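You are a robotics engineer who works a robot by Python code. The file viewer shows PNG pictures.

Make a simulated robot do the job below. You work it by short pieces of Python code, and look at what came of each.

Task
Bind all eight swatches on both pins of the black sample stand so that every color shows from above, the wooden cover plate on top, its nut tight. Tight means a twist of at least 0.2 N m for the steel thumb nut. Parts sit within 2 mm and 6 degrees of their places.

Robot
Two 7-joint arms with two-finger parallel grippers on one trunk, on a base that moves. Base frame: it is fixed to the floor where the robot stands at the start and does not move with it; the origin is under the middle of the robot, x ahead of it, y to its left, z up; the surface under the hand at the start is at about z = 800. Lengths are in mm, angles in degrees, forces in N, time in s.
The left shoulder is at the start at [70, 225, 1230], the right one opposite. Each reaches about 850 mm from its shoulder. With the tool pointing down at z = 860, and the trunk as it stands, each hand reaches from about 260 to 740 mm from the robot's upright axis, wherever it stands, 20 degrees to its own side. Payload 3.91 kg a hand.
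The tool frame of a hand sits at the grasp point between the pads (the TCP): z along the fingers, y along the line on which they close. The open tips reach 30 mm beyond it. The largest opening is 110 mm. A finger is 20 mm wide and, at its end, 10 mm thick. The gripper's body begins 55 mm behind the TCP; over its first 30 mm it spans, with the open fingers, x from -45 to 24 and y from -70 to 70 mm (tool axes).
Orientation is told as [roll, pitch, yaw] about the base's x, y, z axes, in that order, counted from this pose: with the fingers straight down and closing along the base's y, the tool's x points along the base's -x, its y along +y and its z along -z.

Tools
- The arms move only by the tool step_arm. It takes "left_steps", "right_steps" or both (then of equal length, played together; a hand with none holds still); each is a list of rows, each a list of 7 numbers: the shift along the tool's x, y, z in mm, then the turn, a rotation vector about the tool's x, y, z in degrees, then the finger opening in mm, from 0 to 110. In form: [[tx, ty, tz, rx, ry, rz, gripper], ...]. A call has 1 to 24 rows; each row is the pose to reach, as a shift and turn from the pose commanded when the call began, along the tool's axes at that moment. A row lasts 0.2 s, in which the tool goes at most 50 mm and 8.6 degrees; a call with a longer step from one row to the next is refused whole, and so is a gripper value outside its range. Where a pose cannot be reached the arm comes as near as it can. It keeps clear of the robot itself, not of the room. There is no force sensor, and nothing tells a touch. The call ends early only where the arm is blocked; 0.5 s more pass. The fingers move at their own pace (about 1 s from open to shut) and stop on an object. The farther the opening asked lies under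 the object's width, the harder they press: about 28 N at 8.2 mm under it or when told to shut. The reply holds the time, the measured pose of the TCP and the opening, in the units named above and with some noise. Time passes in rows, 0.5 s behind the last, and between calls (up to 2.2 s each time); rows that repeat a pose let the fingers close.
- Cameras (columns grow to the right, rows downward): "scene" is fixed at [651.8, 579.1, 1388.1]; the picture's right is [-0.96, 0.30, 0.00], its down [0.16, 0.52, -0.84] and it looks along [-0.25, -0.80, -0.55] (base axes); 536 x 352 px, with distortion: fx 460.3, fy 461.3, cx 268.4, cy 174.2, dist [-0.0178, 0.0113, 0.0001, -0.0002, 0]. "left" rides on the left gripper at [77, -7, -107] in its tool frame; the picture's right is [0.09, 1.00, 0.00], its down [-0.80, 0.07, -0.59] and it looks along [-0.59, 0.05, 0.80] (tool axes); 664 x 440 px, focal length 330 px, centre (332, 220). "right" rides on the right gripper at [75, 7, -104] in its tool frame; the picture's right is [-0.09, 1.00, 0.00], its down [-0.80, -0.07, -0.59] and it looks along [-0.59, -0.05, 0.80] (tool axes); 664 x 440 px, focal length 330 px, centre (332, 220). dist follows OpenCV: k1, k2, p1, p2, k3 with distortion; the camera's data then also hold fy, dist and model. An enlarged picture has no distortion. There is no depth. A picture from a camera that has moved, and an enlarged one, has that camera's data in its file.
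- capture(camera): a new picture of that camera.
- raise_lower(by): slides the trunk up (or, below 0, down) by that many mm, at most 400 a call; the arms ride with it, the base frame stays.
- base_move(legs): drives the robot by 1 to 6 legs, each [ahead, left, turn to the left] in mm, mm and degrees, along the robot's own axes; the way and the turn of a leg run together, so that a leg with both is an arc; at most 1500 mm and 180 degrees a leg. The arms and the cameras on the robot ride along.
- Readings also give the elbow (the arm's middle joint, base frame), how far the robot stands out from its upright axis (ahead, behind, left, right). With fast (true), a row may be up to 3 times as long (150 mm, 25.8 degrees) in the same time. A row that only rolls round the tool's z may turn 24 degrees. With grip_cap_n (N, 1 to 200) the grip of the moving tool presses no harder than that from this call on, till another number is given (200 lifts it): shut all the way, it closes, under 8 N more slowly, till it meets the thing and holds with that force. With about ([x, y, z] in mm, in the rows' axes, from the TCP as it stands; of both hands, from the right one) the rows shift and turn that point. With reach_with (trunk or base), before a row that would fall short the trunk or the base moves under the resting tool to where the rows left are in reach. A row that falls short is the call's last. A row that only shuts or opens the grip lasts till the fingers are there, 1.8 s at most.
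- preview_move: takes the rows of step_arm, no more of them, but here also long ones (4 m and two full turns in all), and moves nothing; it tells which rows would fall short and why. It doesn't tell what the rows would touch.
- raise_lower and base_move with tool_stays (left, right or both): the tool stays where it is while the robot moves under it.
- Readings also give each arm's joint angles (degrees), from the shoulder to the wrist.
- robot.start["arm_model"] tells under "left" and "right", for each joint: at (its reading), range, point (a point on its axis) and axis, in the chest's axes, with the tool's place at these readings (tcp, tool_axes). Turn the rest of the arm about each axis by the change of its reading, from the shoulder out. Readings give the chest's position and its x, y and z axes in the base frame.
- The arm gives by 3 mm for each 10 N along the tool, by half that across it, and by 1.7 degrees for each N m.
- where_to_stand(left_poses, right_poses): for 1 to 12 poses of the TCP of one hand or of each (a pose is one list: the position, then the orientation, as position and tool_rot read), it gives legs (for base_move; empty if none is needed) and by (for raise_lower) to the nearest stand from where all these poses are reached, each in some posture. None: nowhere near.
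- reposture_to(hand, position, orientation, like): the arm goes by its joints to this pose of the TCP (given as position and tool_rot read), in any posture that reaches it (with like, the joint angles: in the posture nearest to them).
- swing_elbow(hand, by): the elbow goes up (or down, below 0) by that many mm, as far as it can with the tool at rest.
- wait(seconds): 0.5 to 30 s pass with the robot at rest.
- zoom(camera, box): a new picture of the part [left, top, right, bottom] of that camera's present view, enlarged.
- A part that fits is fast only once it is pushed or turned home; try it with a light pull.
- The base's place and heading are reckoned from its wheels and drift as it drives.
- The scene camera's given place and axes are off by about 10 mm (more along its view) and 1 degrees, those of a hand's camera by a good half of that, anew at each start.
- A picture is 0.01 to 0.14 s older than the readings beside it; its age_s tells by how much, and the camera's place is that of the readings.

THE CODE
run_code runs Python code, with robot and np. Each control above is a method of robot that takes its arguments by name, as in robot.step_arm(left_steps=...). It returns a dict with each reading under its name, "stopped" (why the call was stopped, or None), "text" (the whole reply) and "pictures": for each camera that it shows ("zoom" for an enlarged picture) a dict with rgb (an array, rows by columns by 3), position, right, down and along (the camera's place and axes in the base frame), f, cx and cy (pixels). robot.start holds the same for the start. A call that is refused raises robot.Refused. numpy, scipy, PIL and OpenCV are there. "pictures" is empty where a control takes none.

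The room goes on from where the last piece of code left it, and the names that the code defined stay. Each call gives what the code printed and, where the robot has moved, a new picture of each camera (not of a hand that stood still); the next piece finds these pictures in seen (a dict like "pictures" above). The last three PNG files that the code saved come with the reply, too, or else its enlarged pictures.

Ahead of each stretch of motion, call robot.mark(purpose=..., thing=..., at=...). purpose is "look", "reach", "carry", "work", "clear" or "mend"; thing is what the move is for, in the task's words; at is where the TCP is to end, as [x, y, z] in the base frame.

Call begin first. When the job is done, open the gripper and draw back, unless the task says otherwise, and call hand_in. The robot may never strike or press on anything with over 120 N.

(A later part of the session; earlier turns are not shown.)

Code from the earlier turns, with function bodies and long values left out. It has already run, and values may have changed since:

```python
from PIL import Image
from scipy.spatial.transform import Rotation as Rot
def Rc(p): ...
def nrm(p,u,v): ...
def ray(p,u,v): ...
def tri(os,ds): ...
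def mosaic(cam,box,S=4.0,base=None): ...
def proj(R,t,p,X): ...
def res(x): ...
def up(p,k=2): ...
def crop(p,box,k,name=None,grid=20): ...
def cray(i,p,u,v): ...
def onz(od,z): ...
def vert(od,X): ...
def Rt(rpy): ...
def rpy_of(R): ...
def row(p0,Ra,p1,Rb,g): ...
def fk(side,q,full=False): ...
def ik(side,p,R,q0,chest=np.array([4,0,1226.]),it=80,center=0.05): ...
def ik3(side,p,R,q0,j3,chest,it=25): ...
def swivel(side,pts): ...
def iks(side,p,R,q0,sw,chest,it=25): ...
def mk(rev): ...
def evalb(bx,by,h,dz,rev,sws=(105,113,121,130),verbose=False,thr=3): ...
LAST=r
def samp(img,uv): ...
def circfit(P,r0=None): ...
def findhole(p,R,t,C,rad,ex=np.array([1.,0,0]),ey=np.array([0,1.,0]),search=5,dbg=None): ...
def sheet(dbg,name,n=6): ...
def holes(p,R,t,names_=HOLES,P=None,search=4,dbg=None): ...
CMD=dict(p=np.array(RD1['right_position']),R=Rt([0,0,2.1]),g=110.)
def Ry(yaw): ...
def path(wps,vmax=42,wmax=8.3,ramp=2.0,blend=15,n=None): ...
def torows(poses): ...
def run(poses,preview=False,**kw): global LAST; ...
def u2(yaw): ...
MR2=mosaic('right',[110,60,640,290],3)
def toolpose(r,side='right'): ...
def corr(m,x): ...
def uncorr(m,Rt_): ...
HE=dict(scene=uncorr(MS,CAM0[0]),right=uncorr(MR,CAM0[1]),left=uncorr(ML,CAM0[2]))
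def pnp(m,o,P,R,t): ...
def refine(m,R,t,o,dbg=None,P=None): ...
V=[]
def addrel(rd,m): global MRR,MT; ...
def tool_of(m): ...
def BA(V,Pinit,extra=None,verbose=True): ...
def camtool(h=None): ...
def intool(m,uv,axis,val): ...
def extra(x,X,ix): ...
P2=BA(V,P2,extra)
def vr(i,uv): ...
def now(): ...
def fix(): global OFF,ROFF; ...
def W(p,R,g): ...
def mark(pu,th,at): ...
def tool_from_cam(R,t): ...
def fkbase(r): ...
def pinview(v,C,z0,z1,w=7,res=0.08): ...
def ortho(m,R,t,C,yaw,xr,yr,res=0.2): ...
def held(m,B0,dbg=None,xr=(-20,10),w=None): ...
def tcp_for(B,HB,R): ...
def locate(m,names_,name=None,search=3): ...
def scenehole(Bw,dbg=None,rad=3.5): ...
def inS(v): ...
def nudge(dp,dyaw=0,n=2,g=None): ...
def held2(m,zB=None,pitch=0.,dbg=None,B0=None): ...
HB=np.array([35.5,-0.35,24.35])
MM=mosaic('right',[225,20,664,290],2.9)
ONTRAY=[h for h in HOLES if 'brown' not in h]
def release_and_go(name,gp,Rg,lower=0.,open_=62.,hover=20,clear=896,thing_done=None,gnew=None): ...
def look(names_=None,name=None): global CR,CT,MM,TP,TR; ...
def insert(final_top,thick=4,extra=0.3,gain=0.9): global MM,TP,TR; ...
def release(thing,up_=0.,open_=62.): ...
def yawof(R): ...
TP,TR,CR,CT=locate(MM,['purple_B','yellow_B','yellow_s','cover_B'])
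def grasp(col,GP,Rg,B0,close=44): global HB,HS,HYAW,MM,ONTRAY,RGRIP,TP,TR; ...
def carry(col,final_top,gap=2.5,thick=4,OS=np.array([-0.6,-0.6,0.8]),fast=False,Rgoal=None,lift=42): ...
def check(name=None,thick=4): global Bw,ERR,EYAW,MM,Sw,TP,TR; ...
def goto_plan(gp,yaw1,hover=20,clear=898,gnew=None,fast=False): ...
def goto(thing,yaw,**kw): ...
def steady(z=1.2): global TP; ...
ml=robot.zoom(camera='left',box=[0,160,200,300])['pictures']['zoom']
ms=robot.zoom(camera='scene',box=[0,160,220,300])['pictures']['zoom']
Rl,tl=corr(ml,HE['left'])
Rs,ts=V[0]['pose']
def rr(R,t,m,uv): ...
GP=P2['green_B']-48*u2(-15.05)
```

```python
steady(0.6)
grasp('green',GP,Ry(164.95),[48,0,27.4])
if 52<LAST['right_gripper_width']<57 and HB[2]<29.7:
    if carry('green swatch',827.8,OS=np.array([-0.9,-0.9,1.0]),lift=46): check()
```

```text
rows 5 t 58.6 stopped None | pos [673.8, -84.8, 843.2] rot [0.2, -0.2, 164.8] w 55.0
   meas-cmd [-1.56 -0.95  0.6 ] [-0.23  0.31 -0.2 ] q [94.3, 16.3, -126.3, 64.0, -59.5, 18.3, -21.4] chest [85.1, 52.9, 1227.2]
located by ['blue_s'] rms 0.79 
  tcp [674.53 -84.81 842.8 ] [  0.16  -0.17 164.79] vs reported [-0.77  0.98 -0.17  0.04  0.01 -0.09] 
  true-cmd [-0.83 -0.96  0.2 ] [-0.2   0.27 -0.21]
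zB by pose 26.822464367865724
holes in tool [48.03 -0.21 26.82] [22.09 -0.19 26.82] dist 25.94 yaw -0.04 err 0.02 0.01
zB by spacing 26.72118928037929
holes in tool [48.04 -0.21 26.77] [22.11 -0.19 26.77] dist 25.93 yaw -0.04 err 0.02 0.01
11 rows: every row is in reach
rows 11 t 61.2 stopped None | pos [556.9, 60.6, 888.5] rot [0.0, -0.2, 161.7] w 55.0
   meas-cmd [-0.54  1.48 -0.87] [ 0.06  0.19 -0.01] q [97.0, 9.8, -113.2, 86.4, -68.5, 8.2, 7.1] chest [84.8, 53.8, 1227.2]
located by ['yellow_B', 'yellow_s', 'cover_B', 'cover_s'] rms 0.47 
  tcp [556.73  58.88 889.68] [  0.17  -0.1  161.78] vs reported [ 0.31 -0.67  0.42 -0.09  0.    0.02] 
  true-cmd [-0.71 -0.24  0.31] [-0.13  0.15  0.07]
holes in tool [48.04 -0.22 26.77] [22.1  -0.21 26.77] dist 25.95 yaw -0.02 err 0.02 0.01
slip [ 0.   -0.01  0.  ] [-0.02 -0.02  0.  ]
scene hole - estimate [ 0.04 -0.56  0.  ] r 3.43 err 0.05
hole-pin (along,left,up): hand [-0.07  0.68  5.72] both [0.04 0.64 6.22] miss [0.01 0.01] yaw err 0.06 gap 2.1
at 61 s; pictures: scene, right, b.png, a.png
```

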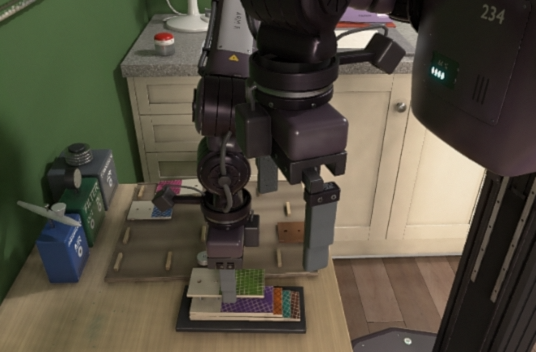

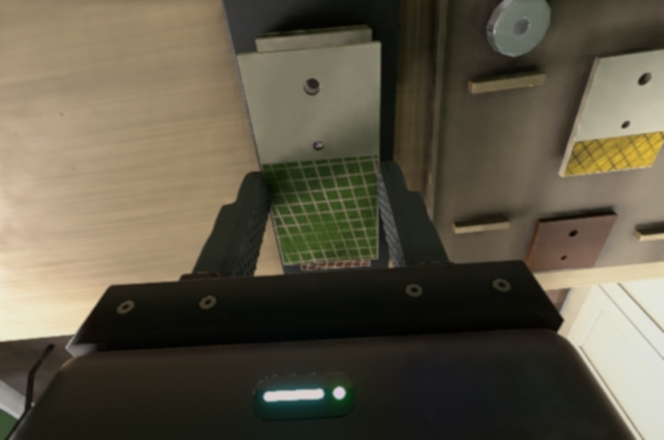

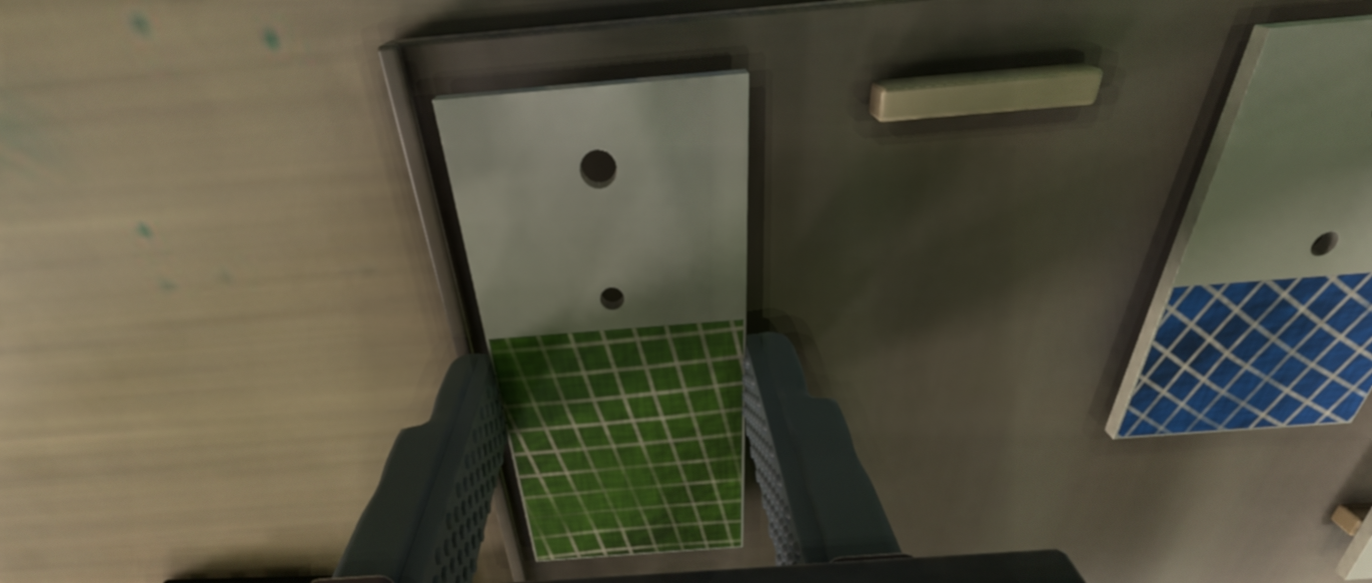

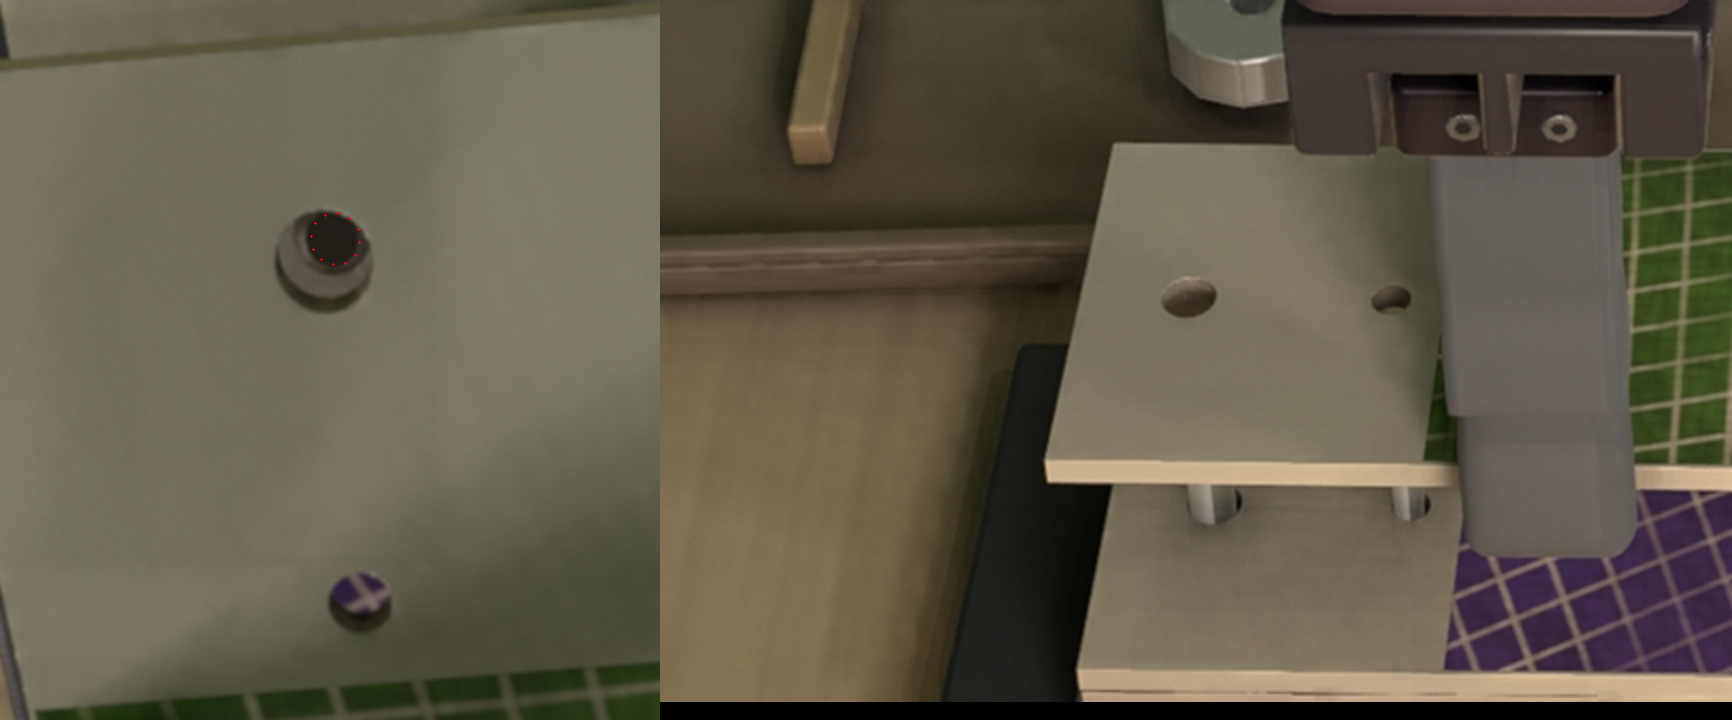

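```python
insert(827.8,extra=-1.5)
mp=robot.zoom(camera='scene',box=[130,165,219,223])['pictures']['zoom'];up(mp).save('b.png')
for n in P2:
    if 'pink' in n: print(n,P2[n],'along %.1f lat %.1f'%(P2[n]@u2(-15.08),P2[n]@u2(74.92)))
d=P2['pink_s']-P2['pink_B'];print('slope',np.degrees(np.arctan2(d[2],np.hypot(*d[:2]))),np.degrees(np.arctan2(d[1],d[0])))
crop(MR2,(1100,0,1590,690),2,'c.png',grid=50)
```

```text
rows 10 t 63.4 stopped None | pos [556.5, 59.3, 856.0] rot [0.0, -0.2, 161.7] w 55.0
   meas-cmd [-0.76  0.7   0.5 ] [0.06 0.19 0.03] q [93.4, 8.8, -115.1, 83.7, -65.8, 6.0, 5.8] chest [84.7, 53.8, 1227.2]
located by ['cover_B'] rms 0.43 
  tcp [556.91  58.09 857.28] [  0.03  -0.23 161.88] vs reported [ 0.28 -0.51 -0.04 -0.01 -0.02  0.09] 
  true-cmd [-0.35 -0.51  1.78] [0.04 0.23 0.22]
top of held plate above its place: 2.5
pink_B [ 552.95 -285.54  815.73] along 608.2 lat -131.9
pink_CL [ 642.66 -281.52  810.35] along 693.8 lat -104.6
pink_CR [ 627.82 -334.49  811.17] along 693.2 lat -159.6
pink_HL [ 546.64 -254.92  816.12] along 594.1 lat -103.9
pink_HR [ 532.22 -308.11  816.72] along 594.0 lat -159.0
pink_s [ 577.95 -292.44  814.18] along 634.1 lat -132.0
slope -3.423066017209486 -15.425032665828482
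at 63 s; pictures: scene, right, a.png, b.png, c.png
```

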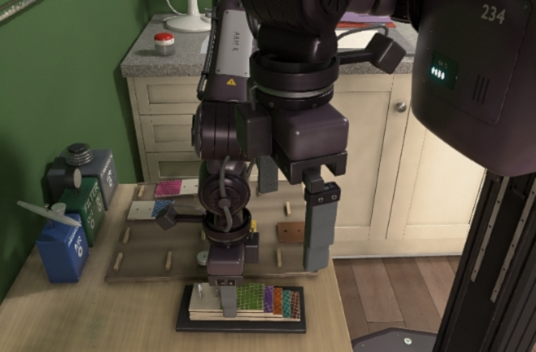

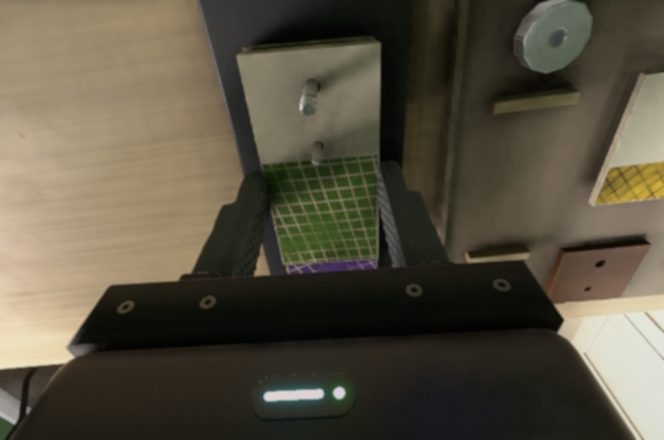

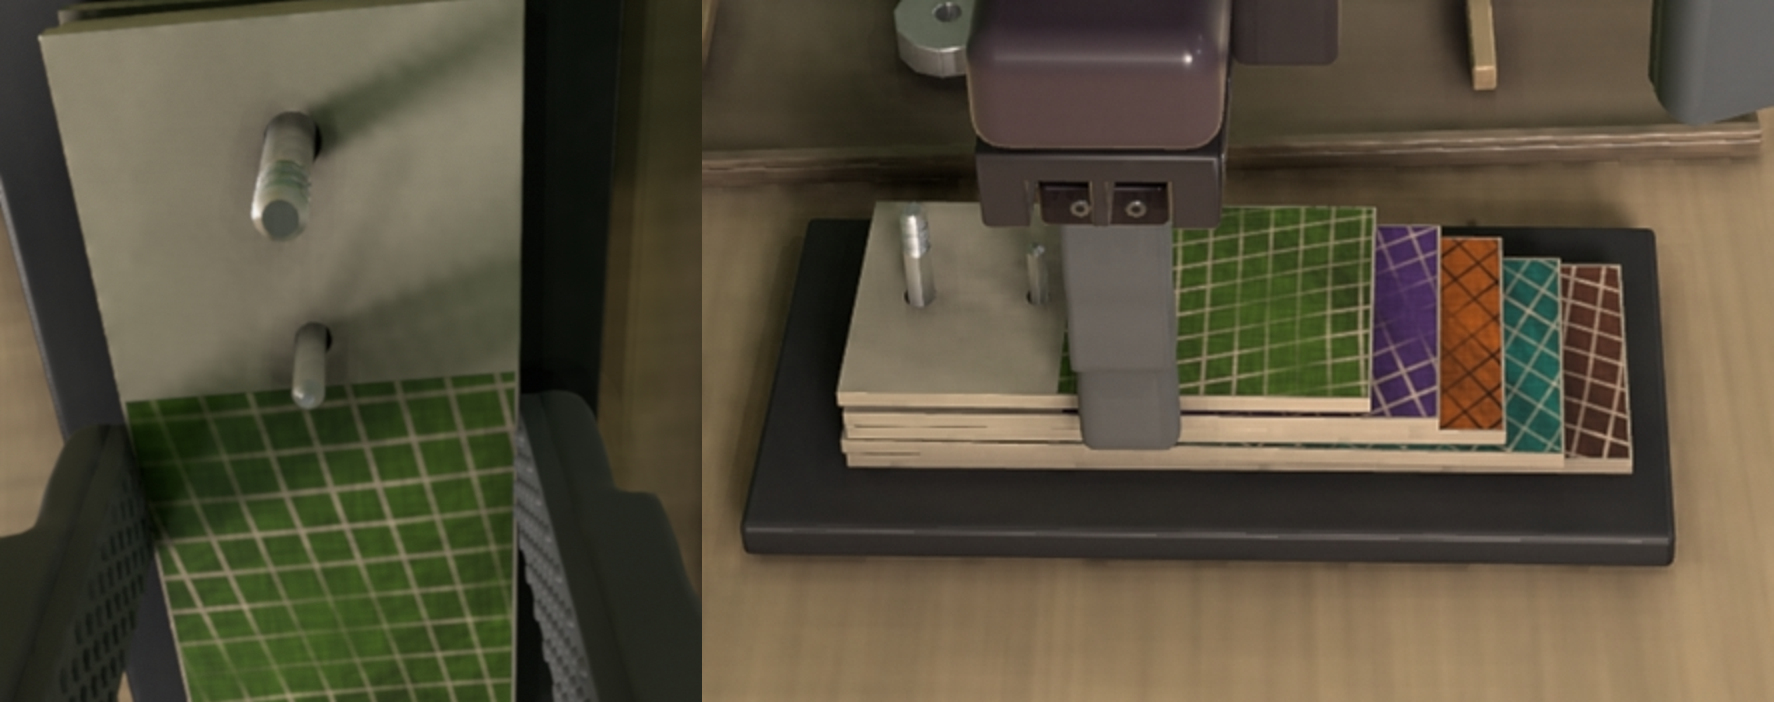

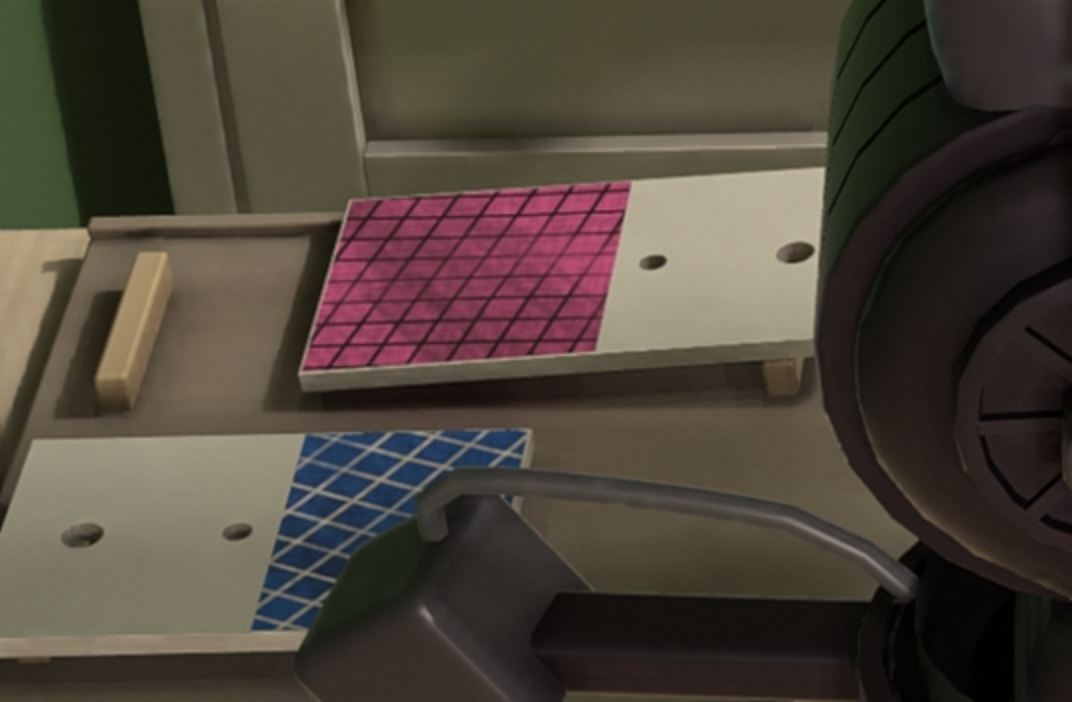

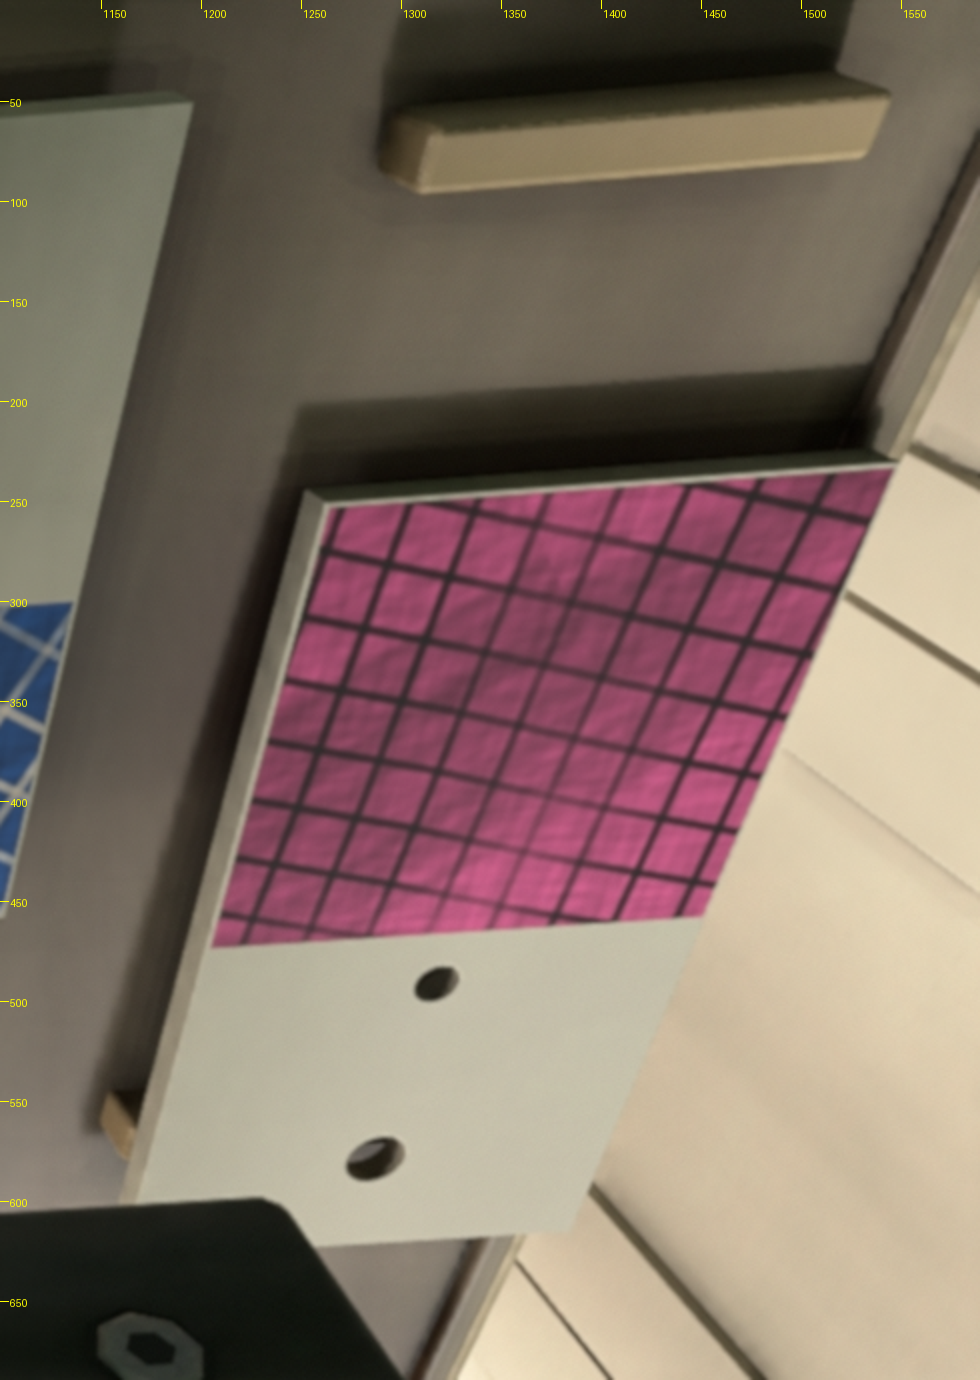

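```python
release('green swatch')
RP=Rt([0,3.42,-15.43])
GP=P2['pink_B']-RP@np.array([30,0,27.7]);print(GP)
OFF=np.array([-1.5,-1.0,0.8])
p=CMD['p']+OFF;h=GP-RP[:,2]*20;y0=yawof(CMD['R']);Y=lambda f:Rt([0,3.42*f,y0+(-15.43-y0)*f]);g=CMD['g']
ps=path([(CMD['p']+[0,0,902-p[2]],CMD['R'],g),W([*(p[:2]*0.65+h[:2]*0.35),902],Y(0.35),g),W([*(p[:2]*0.03+h[:2]*0.97),h[2]+16],Y(0.97),g),W(h,Y(1),g)],vmax=36,wmax=13,ramp=2.5,blend=8)
if run(ps,preview=True):
    mark('reach','pink swatch',GP);run(ps,fast=True)
    look();print('grasp - tcp (tool axes)',TR.T@(GP-TP));Image.fromarray(MM['rgb']).save('a.png')
up(robot.zoom(camera='scene',box=[170,262,320,345])['pictures']['zoom']).save('b.png')
```

```text
rows 1 t 64.3 stopped None | pos [557.3, 58.5, 855.9] rot [0.1, -0.3, 161.7] w 61.9
   meas-cmd [ 0.04 -0.1   0.4 ] [-0.    0.32  0.03] q [93.3, 8.7, -115.2, 83.4, -65.8, 6.0, 5.6] chest [85.1, 53.6, 1227.2]
[ 583.41 -293.95  841.6 ]
18 rows: every row is in reach
rows 18 t 69.1 stopped None | pos [587.4, -291.5, 860.0] rot [0.0, 3.6, -15.4] w 61.9
   meas-cmd [ 1.34  1.77 -0.76] [0.05 0.17 0.03] q [89.8, 55.9, -110.2, 82.8, -72.2, 4.8, 134.6] chest [83.8, 51.1, 1231.7]
located by ['pink_B', 'pink_s', 'blue_s'] rms 0.67 
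  tcp [ 585.14 -293.54  860.43] [  0.01   3.75 -15.36] vs reported [-1.36  0.15  0.04  0.03  0.    0.  ] 
  true-cmd [-0.92 -0.27 -0.33] [0.09 0.32 0.06]
grasp - tcp (tool axes) [ 0.32 -0.85 18.89]
at 69 s; pictures: scene, right, a.png, b.png
```

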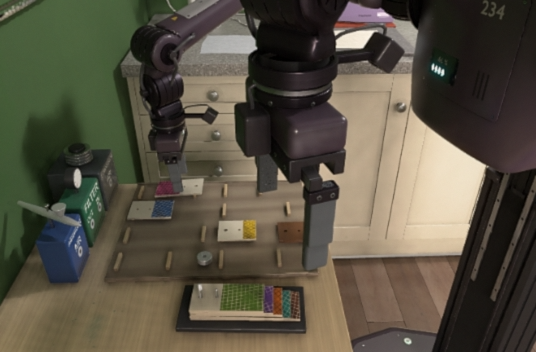

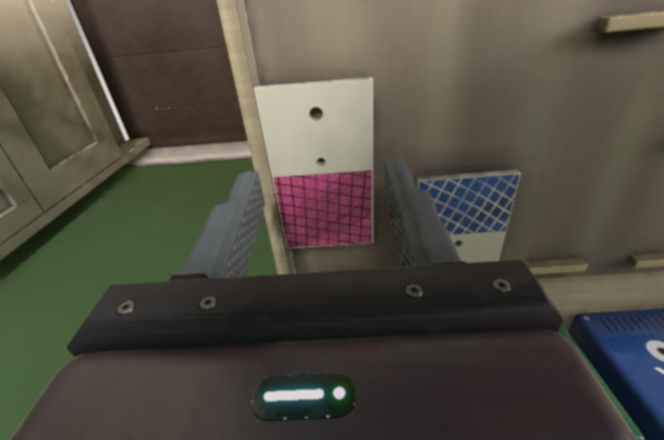

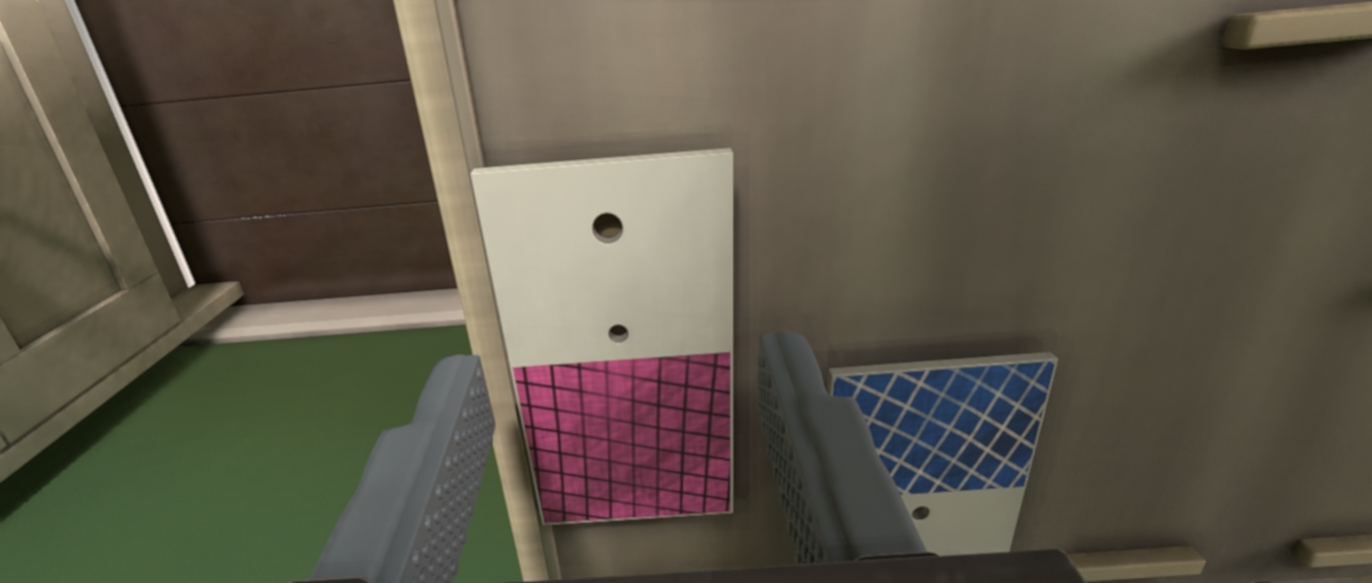

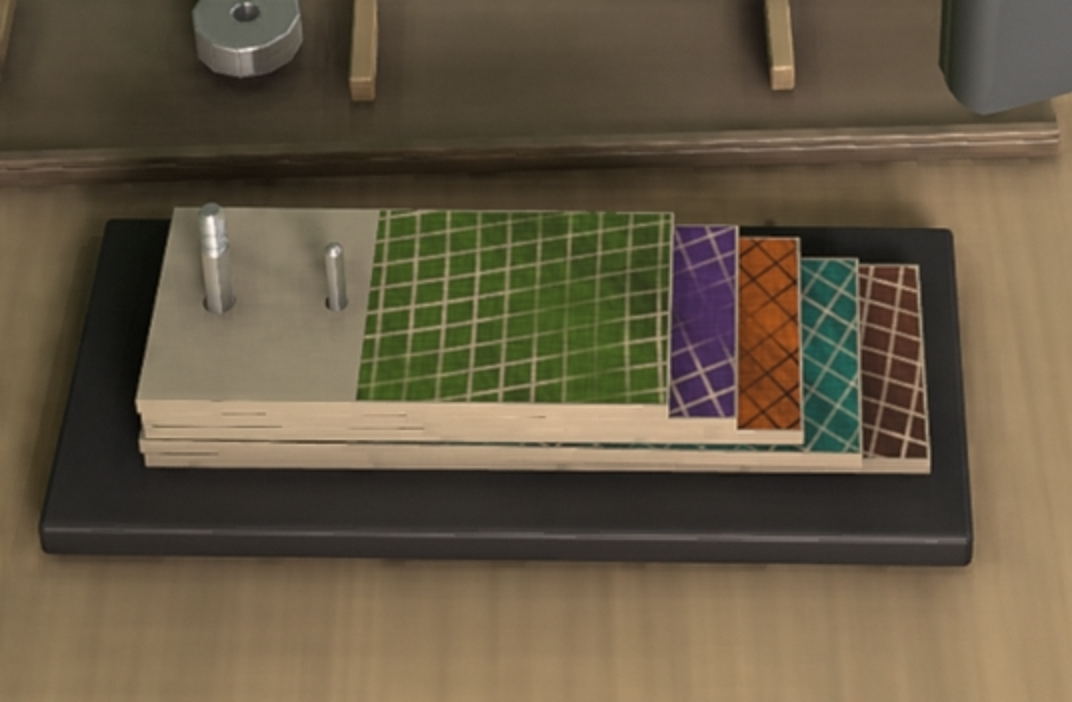

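```python
steady(0.4)
grasp('pink',GP,RP,[30,0,27.6])
print(held(MM,HB,xr=(-14,10)))
```

```text
rows 5 t 70.9 stopped None | pos [584.3, -293.1, 841.0] rot [0.0, 3.4, -15.3] w 55.0
   meas-cmd [-0.04  0.58 -0.2 ] [0.06 0.2  0.18] q [87.4, 55.6, -110.4, 82.0, -69.6, 3.8, 134.3] chest [83.8, 51.0, 1231.7]
Traceback (most recent call last):
  File "code32", line 17, in look
    MM=mosaic('right',[40,10,664,275],2.2);TP,TR,CR,CT=locate(MM,names_ or ONTRAY,name)
                                                       ~~~~~~^^^^^^^^^^^^^^^^^^^^^^^^^^
  File "code28", line 17, in locate
    s=least_squares(lambda x:np.r_[(proj(*f(x),m,X)-U).ravel()/0.4,x[:3]/0.6,x[3:]/0.13],np.zeros(6),loss='soft_l1',f_scale=2)
  File "code28", line 17, in <lambda>
    s=least_squares(lambda x:np.r_[(proj(*f(x),m,X)-U).ravel()/0.4,x[:3]/0.6,x[3:]/0.13],np.zeros(6),loss='soft_l1',f_scale=2)
                                    ~~~~^^^^^^^^^^^
  File "code5", line 13, in proj
    c=(np.atleast_2d(X)-t)@R
       ~~~~~~~~~~~~~~~~^~
ValueError: operands could not be broadcast together with shapes (1,0) (3,)
at 71 s; pictures: scene, right, 301_zoom.png, 302_zoom.png, 303_zoom.png
```

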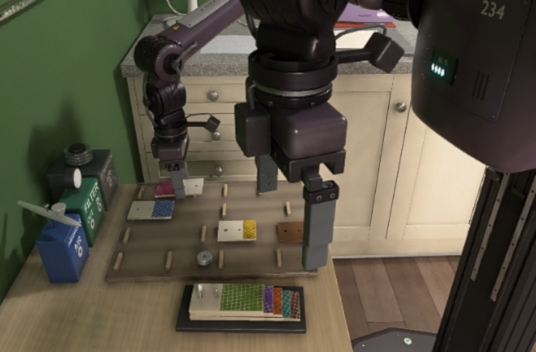

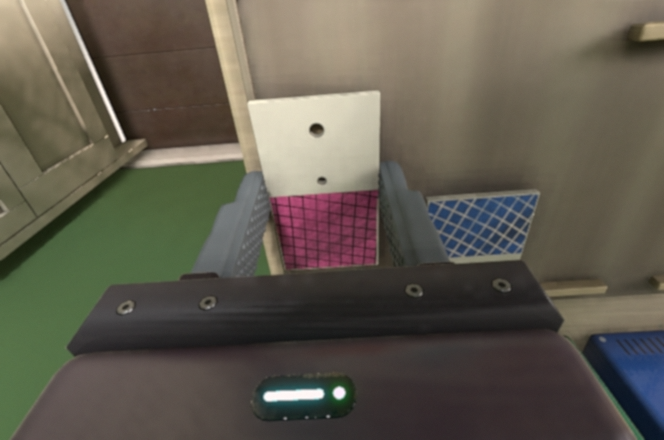

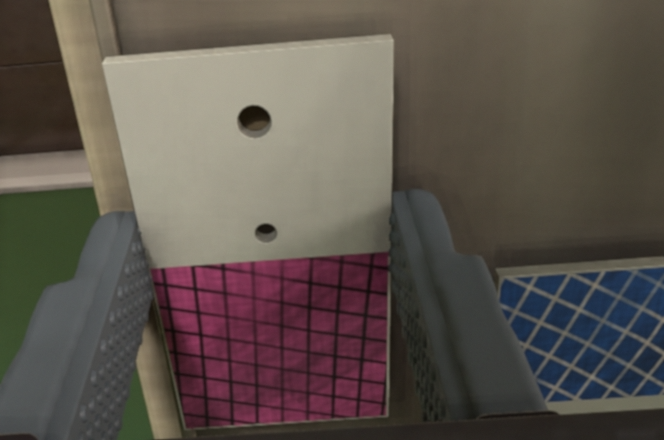

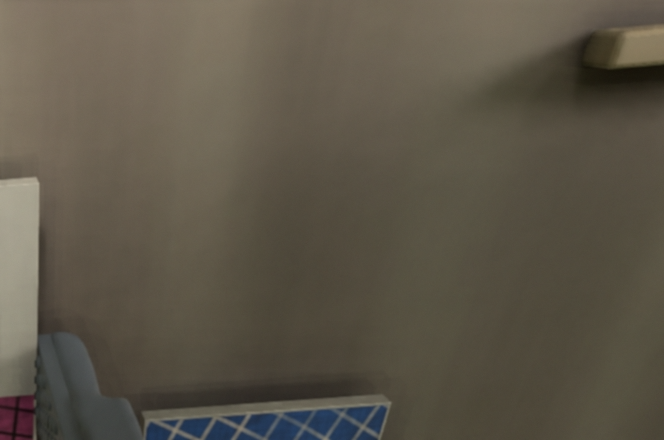

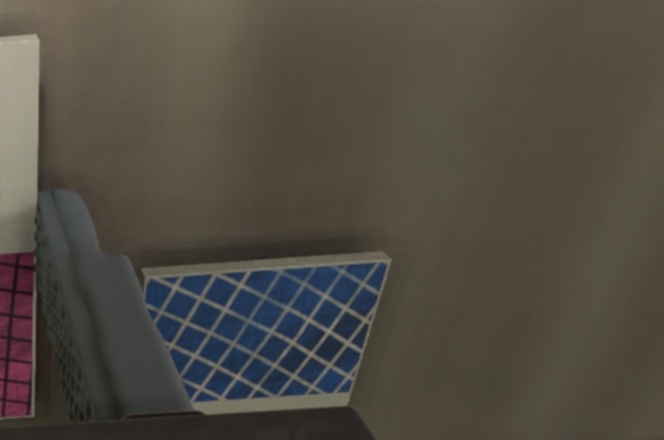

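```python
_locate=locate
def locate(m,names_,name=None,search=3):
    try: return _locate(m,names_,name,search)
    except ValueError:
        print('no references; reported pose');return (*tool_of(m),*corr(m,HE['right']))
TP,TR,CR,CT=locate(MM,ONTRAY);print(ONTRAY)
zB=(TR.T@(P2['pink_B']-TP))[2];print('zB',zB)
HB,HS=held2(MM,zB,B0=[30,0,27.6]);zB2=zB+(25.92/np.linalg.norm(HB-HS)-1)*140;print(zB2)
b_,r_=held(MM,HB,xr=(-14,10))
HB,HS=held2(MM,(zB+zB2+b_[2])/3);HYAW=np.degrees(np.arctan2(*(HB-HS)[1::-1]))
if abs(Rot.from_matrix(r_).as_rotvec(degrees=True)[1])<1.2 and HB[2]<29.7:
    if carry('pink swatch',831.8,OS=np.array([-0.6,-1.2,0.7]),fast=True): check()
```

```text
no references; reported pose
['blue_B', 'blue_s', 'yellow_B', 'yellow_s', 'cover_B', 'cover_s']
zB 24.852122759898602
holes in tool [30.2  -0.01 24.85] [ 4.65 -0.03 24.85] dist 25.55 yaw 0.03 err 0.01 0.03
26.86949379305943
held: B [29.2  -0.18 27.44] rot [-0.17 -0.05  0.03] rms 0.21 r 3.35 2.38
holes in tool [29.61 -0.11 26.39] [ 3.78 -0.13 26.39] dist 25.83 yaw 0.04 err 0.02 0.03
21 rows: every row is in reach
rows 21 t 76.2 stopped None | pos [575.8, 53.2, 890.1] rot [0.0, -0.1, 161.7] w 55.0
   meas-cmd [ 1.14 -0.49  0.81] [ 0.03  0.09 -0.09] q [102.1, 7.1, -122.1, 84.5, -60.5, 14.6, 8.2] chest [84.7, 52.9, 1231.6]
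located by ['yellow_B', 'yellow_s', 'cover_B', 'cover_s'] rms 0.50 
  tcp [575.03  52.4  890.07] [  0.05  -0.05 161.73] vs reported [ 0.42 -0.6   0.57 -0.1   0.01 -0.  ] 
  true-cmd [ 0.37 -1.29  0.79] [-0.03  0.07 -0.06]
holes in tool [29.51 -0.2  26.39] [ 3.67 -0.2  26.39] dist 25.84 yaw 0.00 err 0.03 0.03
slip [-0.1  -0.09  0.  ] [-0.11 -0.08  0.  ]
scene hole - estimate [-0.2  -0.31  0.  ] r 3.43 err 0.04
hole-pin (along,left,up): hand [0.83 0.26 6.56] both [0.79 0.19 6.75] miss [0.12 0.12] yaw err -0.03 gap 2.7
at 76 s; pictures: scene, right, a.png
```

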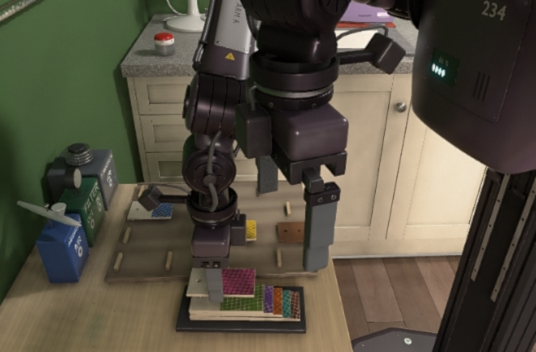

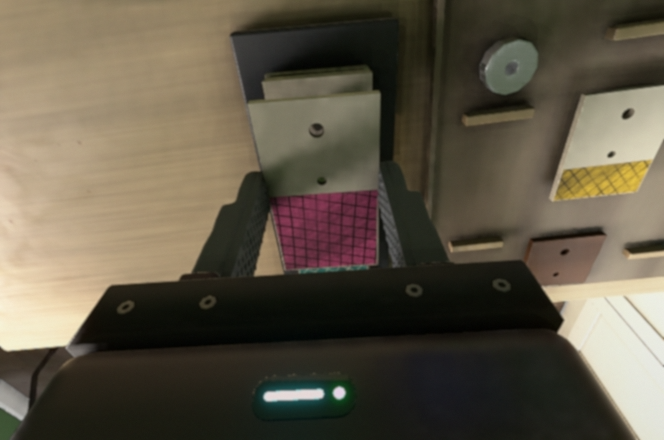

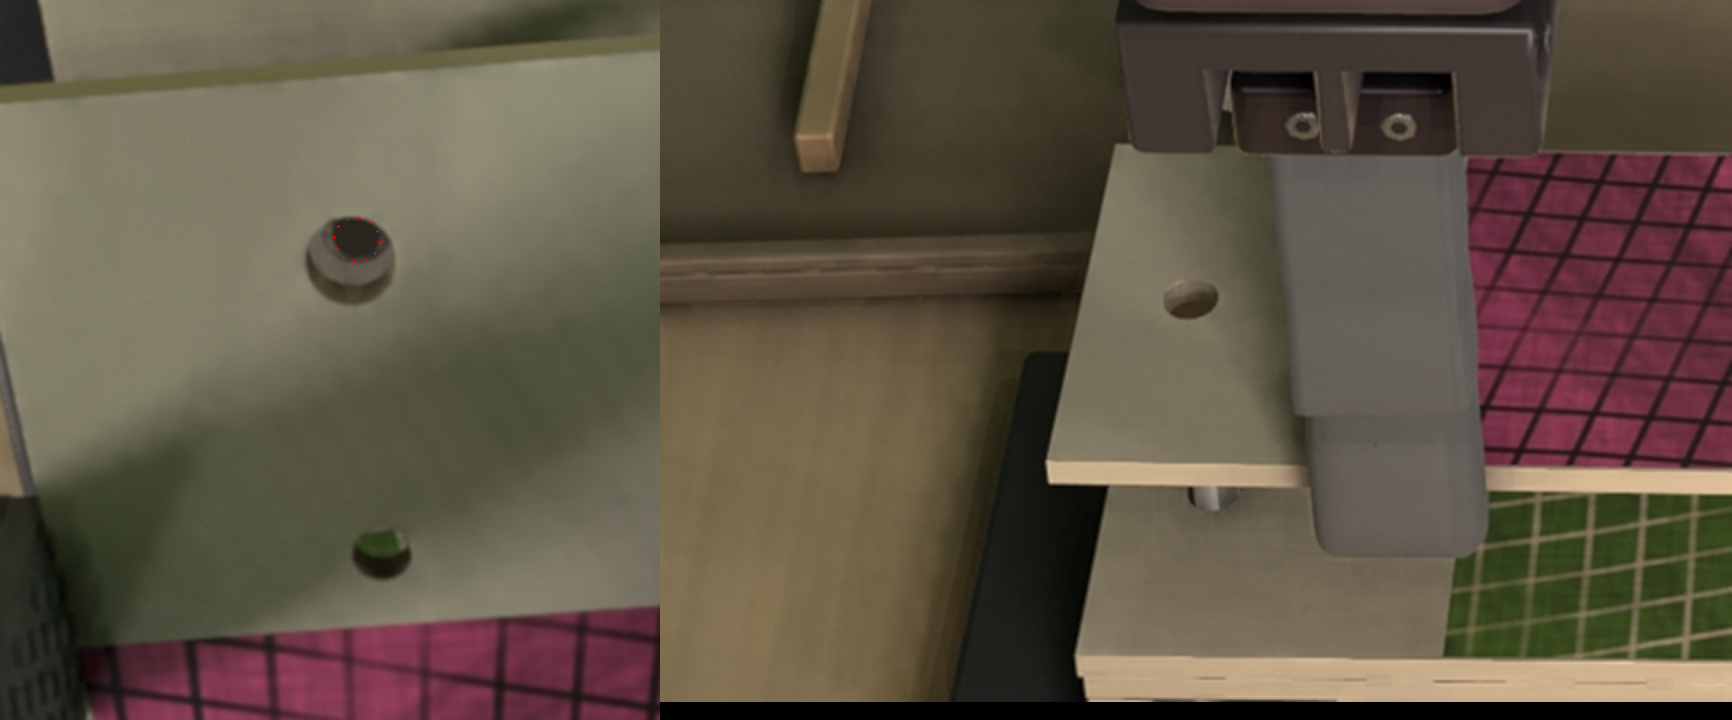

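```python
insert(831.8,extra=-1.5)
```

```text
rows 9 t 78.3 stopped None | pos [574.6, 52.8, 859.9] rot [0.0, 0.0, 161.7] w 55.0
   meas-cmd [ 0.68 -0.92  1.11] [ 0.    0.   -0.11] q [98.6, 6.0, -123.6, 82.2, -58.5, 12.5, 7.5] chest [84.3, 52.9, 1231.7]
located by ['yellow_s', 'cover_B'] rms 0.59 
  tcp [573.9   51.91 860.25] [  0.     0.01 161.77] vs reported [ 0.9  -0.39  0.24 -0.04 -0.01  0.02] 
  true-cmd [-0.02 -1.81  1.46] [-0.01 -0.01 -0.04]
top of held plate above its place: 2.1
at 78 s; pictures: scene, right, a.png
```

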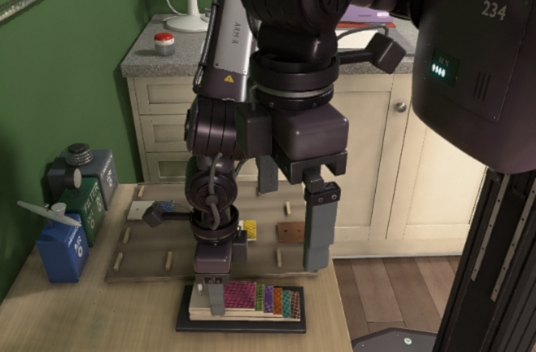

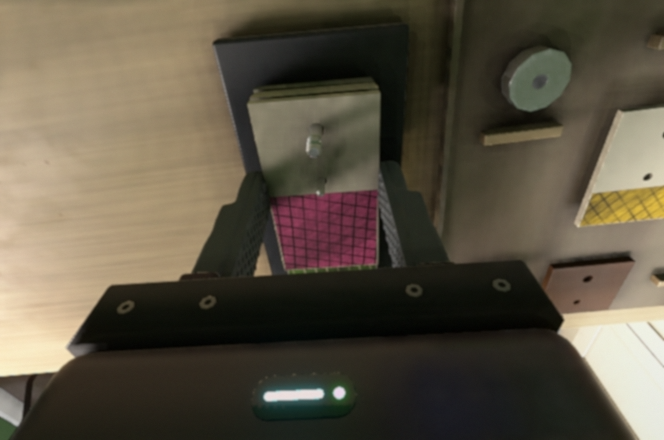

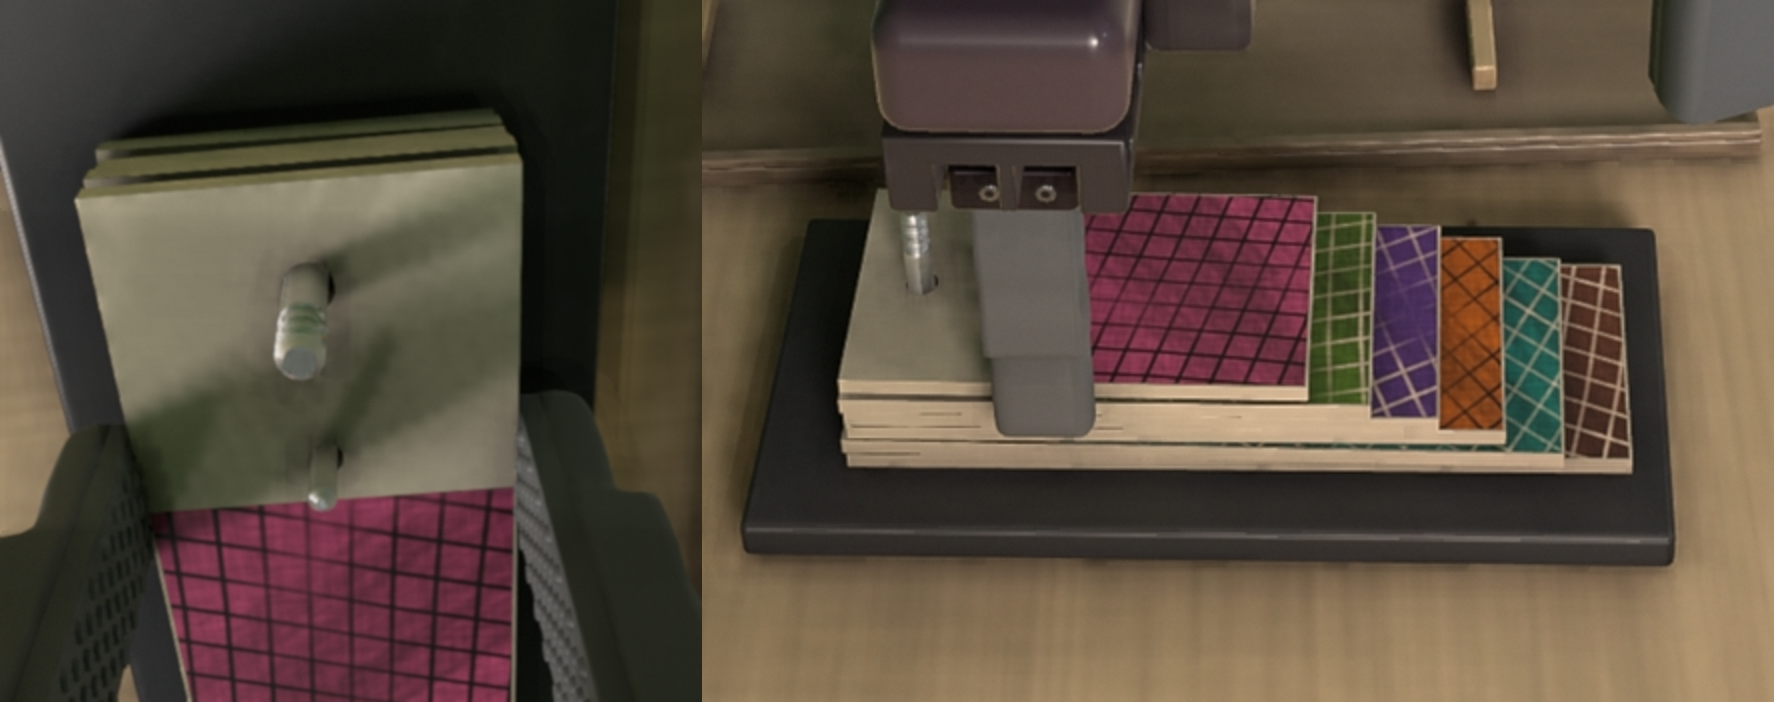

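```python
release('pink swatch')
OFF=np.array([-0.6,-1.3,0.6])
GP=P2['blue_B']-40*u2(-15.1);GP[2]=843.2
goto('blue swatch',164.9)
```

```text
rows 1 t 79.4 stopped None | pos [574.0, 54.6, 859.2] rot [0.0, -0.1, 161.8] w 62.0
   meas-cmd [0.08 0.88 0.41] [ 0.03  0.1  -0.01] q [98.5, 6.0, -123.6, 82.2, -58.5, 12.4, 7.6] chest [84.6, 53.0, 1231.5]
12 rows: every row is in reach
rows 12 t 82.8 stopped None | pos [645.2, -225.5, 863.3] rot [0.2, -0.2, 164.7] w 62.0
   meas-cmd [ 0.38 -0.03  0.7 ] [-0.14  0.25 -0.2 ] q [99.0, 38.9, -126.1, 76.7, -61.9, 13.5, -33.7] chest [84.5, 53.0, 1228.8]
located by ['blue_B', 'blue_s'] rms 0.59 
  tcp [ 645.05 -226.87  862.97] [  0.16  -0.24 164.65] vs reported [ 0.72 -0.8  -0.16 -0.02 -0.01 -0.02] 
  true-cmd [ 0.23 -1.39  0.37] [-0.1   0.28 -0.25]
grasp - tcp [ -0.83   0.09 -19.77]
at 83 s; pictures: scene, right, b.png
```

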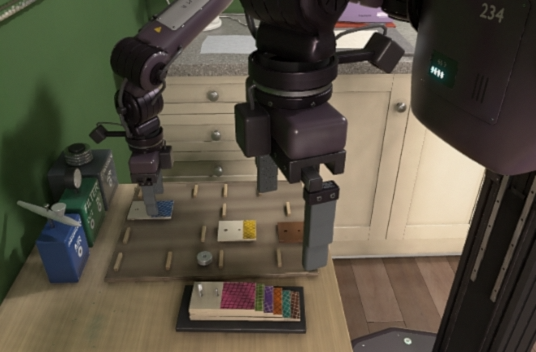

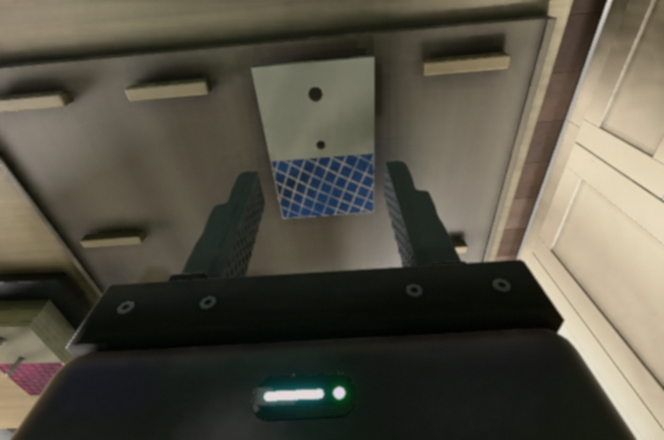

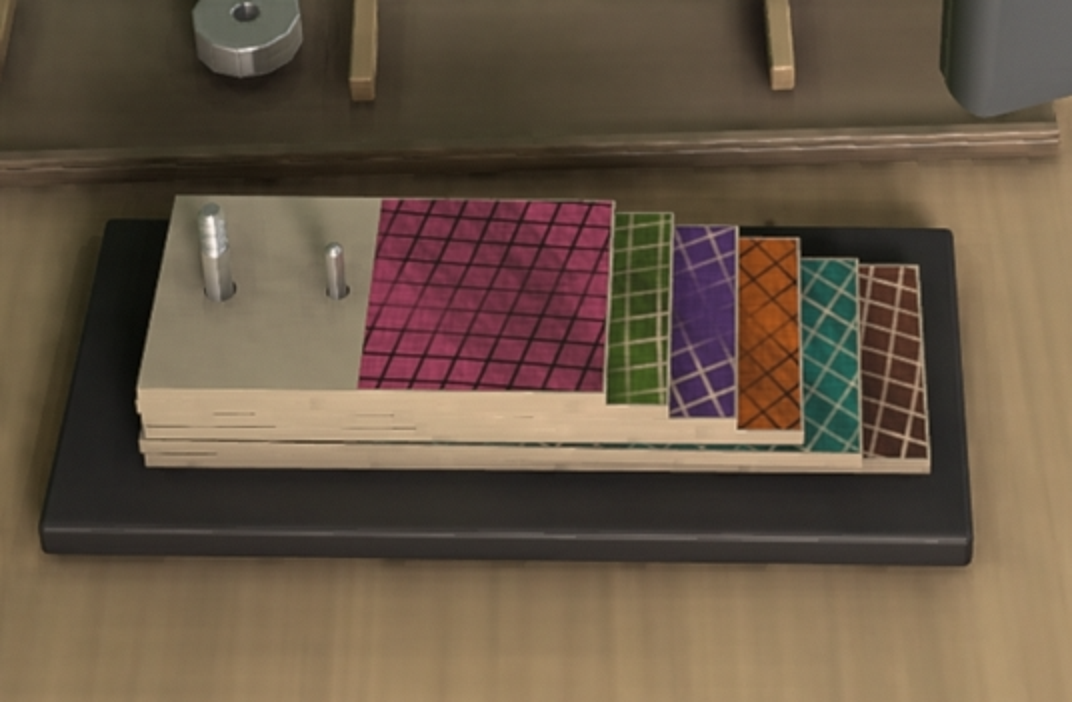

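```python
steady(0.6)
grasp('blue',GP,Ry(164.9),[40,0,27.4])
b_,r_=held(MM,HB,xr=(-20,10));HB,HS=held2(MM,(HB[2]+b_[2])/2)
if 52<LAST['right_gripper_width']<57 and HB[2]<29.7:
    if carry('blue swatch',835.8,OS=np.array([-0.6,-0.6,0.7]),lift=44): check()
```

```text
rows 5 t 84.4 stopped None | pos [643.7, -224.3, 841.9] rot [0.0, -0.2, 164.9] w 54.9
   meas-cmd [-0.29  1.08 -0.7 ] [-0.01  0.39 -0.18] q [96.4, 38.5, -126.2, 75.5, -59.6, 12.5, -34.1] chest [84.5, 53.1, 1228.8]
no references; reported pose
zB by pose 27.01646418478369
holes in tool [40.84 -0.15 27.02] [14.84 -0.17 27.02] dist 26.00 yaw 0.06 err 0.02 0.01
zB by spacing 26.589590885422954
holes in tool [40.9  -0.13 26.8 ] [14.94 -0.16 26.8 ] dist 25.96 yaw 0.05 err 0.02 0.01
held: B [40.75 -0.15 27.27] rot [ 0.11 -0.13  0.14] rms 0.29 r 3.44 2.44
holes in tool [40.83 -0.15 27.04] [14.83 -0.17 27.04] dist 26.00 yaw 0.06 err 0.02 0.01
14 rows: every row is in reach
rows 14 t 88.2 stopped None | pos [562.4, 57.5, 889.6] rot [-0.3, 0.0, 161.9] w 54.9
   meas-cmd [-1.59  0.95 -0.34] [ 0.29 -0.09  0.1 ] q [97.5, 9.9, -114.0, 85.8, -67.6, 8.8, 6.2] chest [86.4, 53.6, 1227.0]
located by ['yellow_B', 'yellow_s', 'cover_B', 'cover_s'] rms 0.74 
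  tcp [563.11  56.25 890.06] [ -0.02  -0.03 161.9 ] vs reported [-0.25 -1.    0.77 -0.19 -0.04 -0.09] 
  true-cmd [-0.87 -0.3   0.12] [0.03 0.03 0.1 ]
holes in tool [40.84 -0.13 27.04] [14.87 -0.14 27.04] dist 25.97 yaw 0.03 err 0.02 0.03
slip [0.01 0.02 0.  ] [0.04 0.03 0.  ]
scene hole - estimate [-0.22 -1.3   0.  ] r 3.52 err 0.03
hole-pin (along,left,up): hand [-0.36  0.26  5.9 ] both [-0.23  0.11  6.95] miss [0.2 0.2] yaw err 0.12 gap 2.6
at 88 s; pictures: scene, right, b.png, a.png
```

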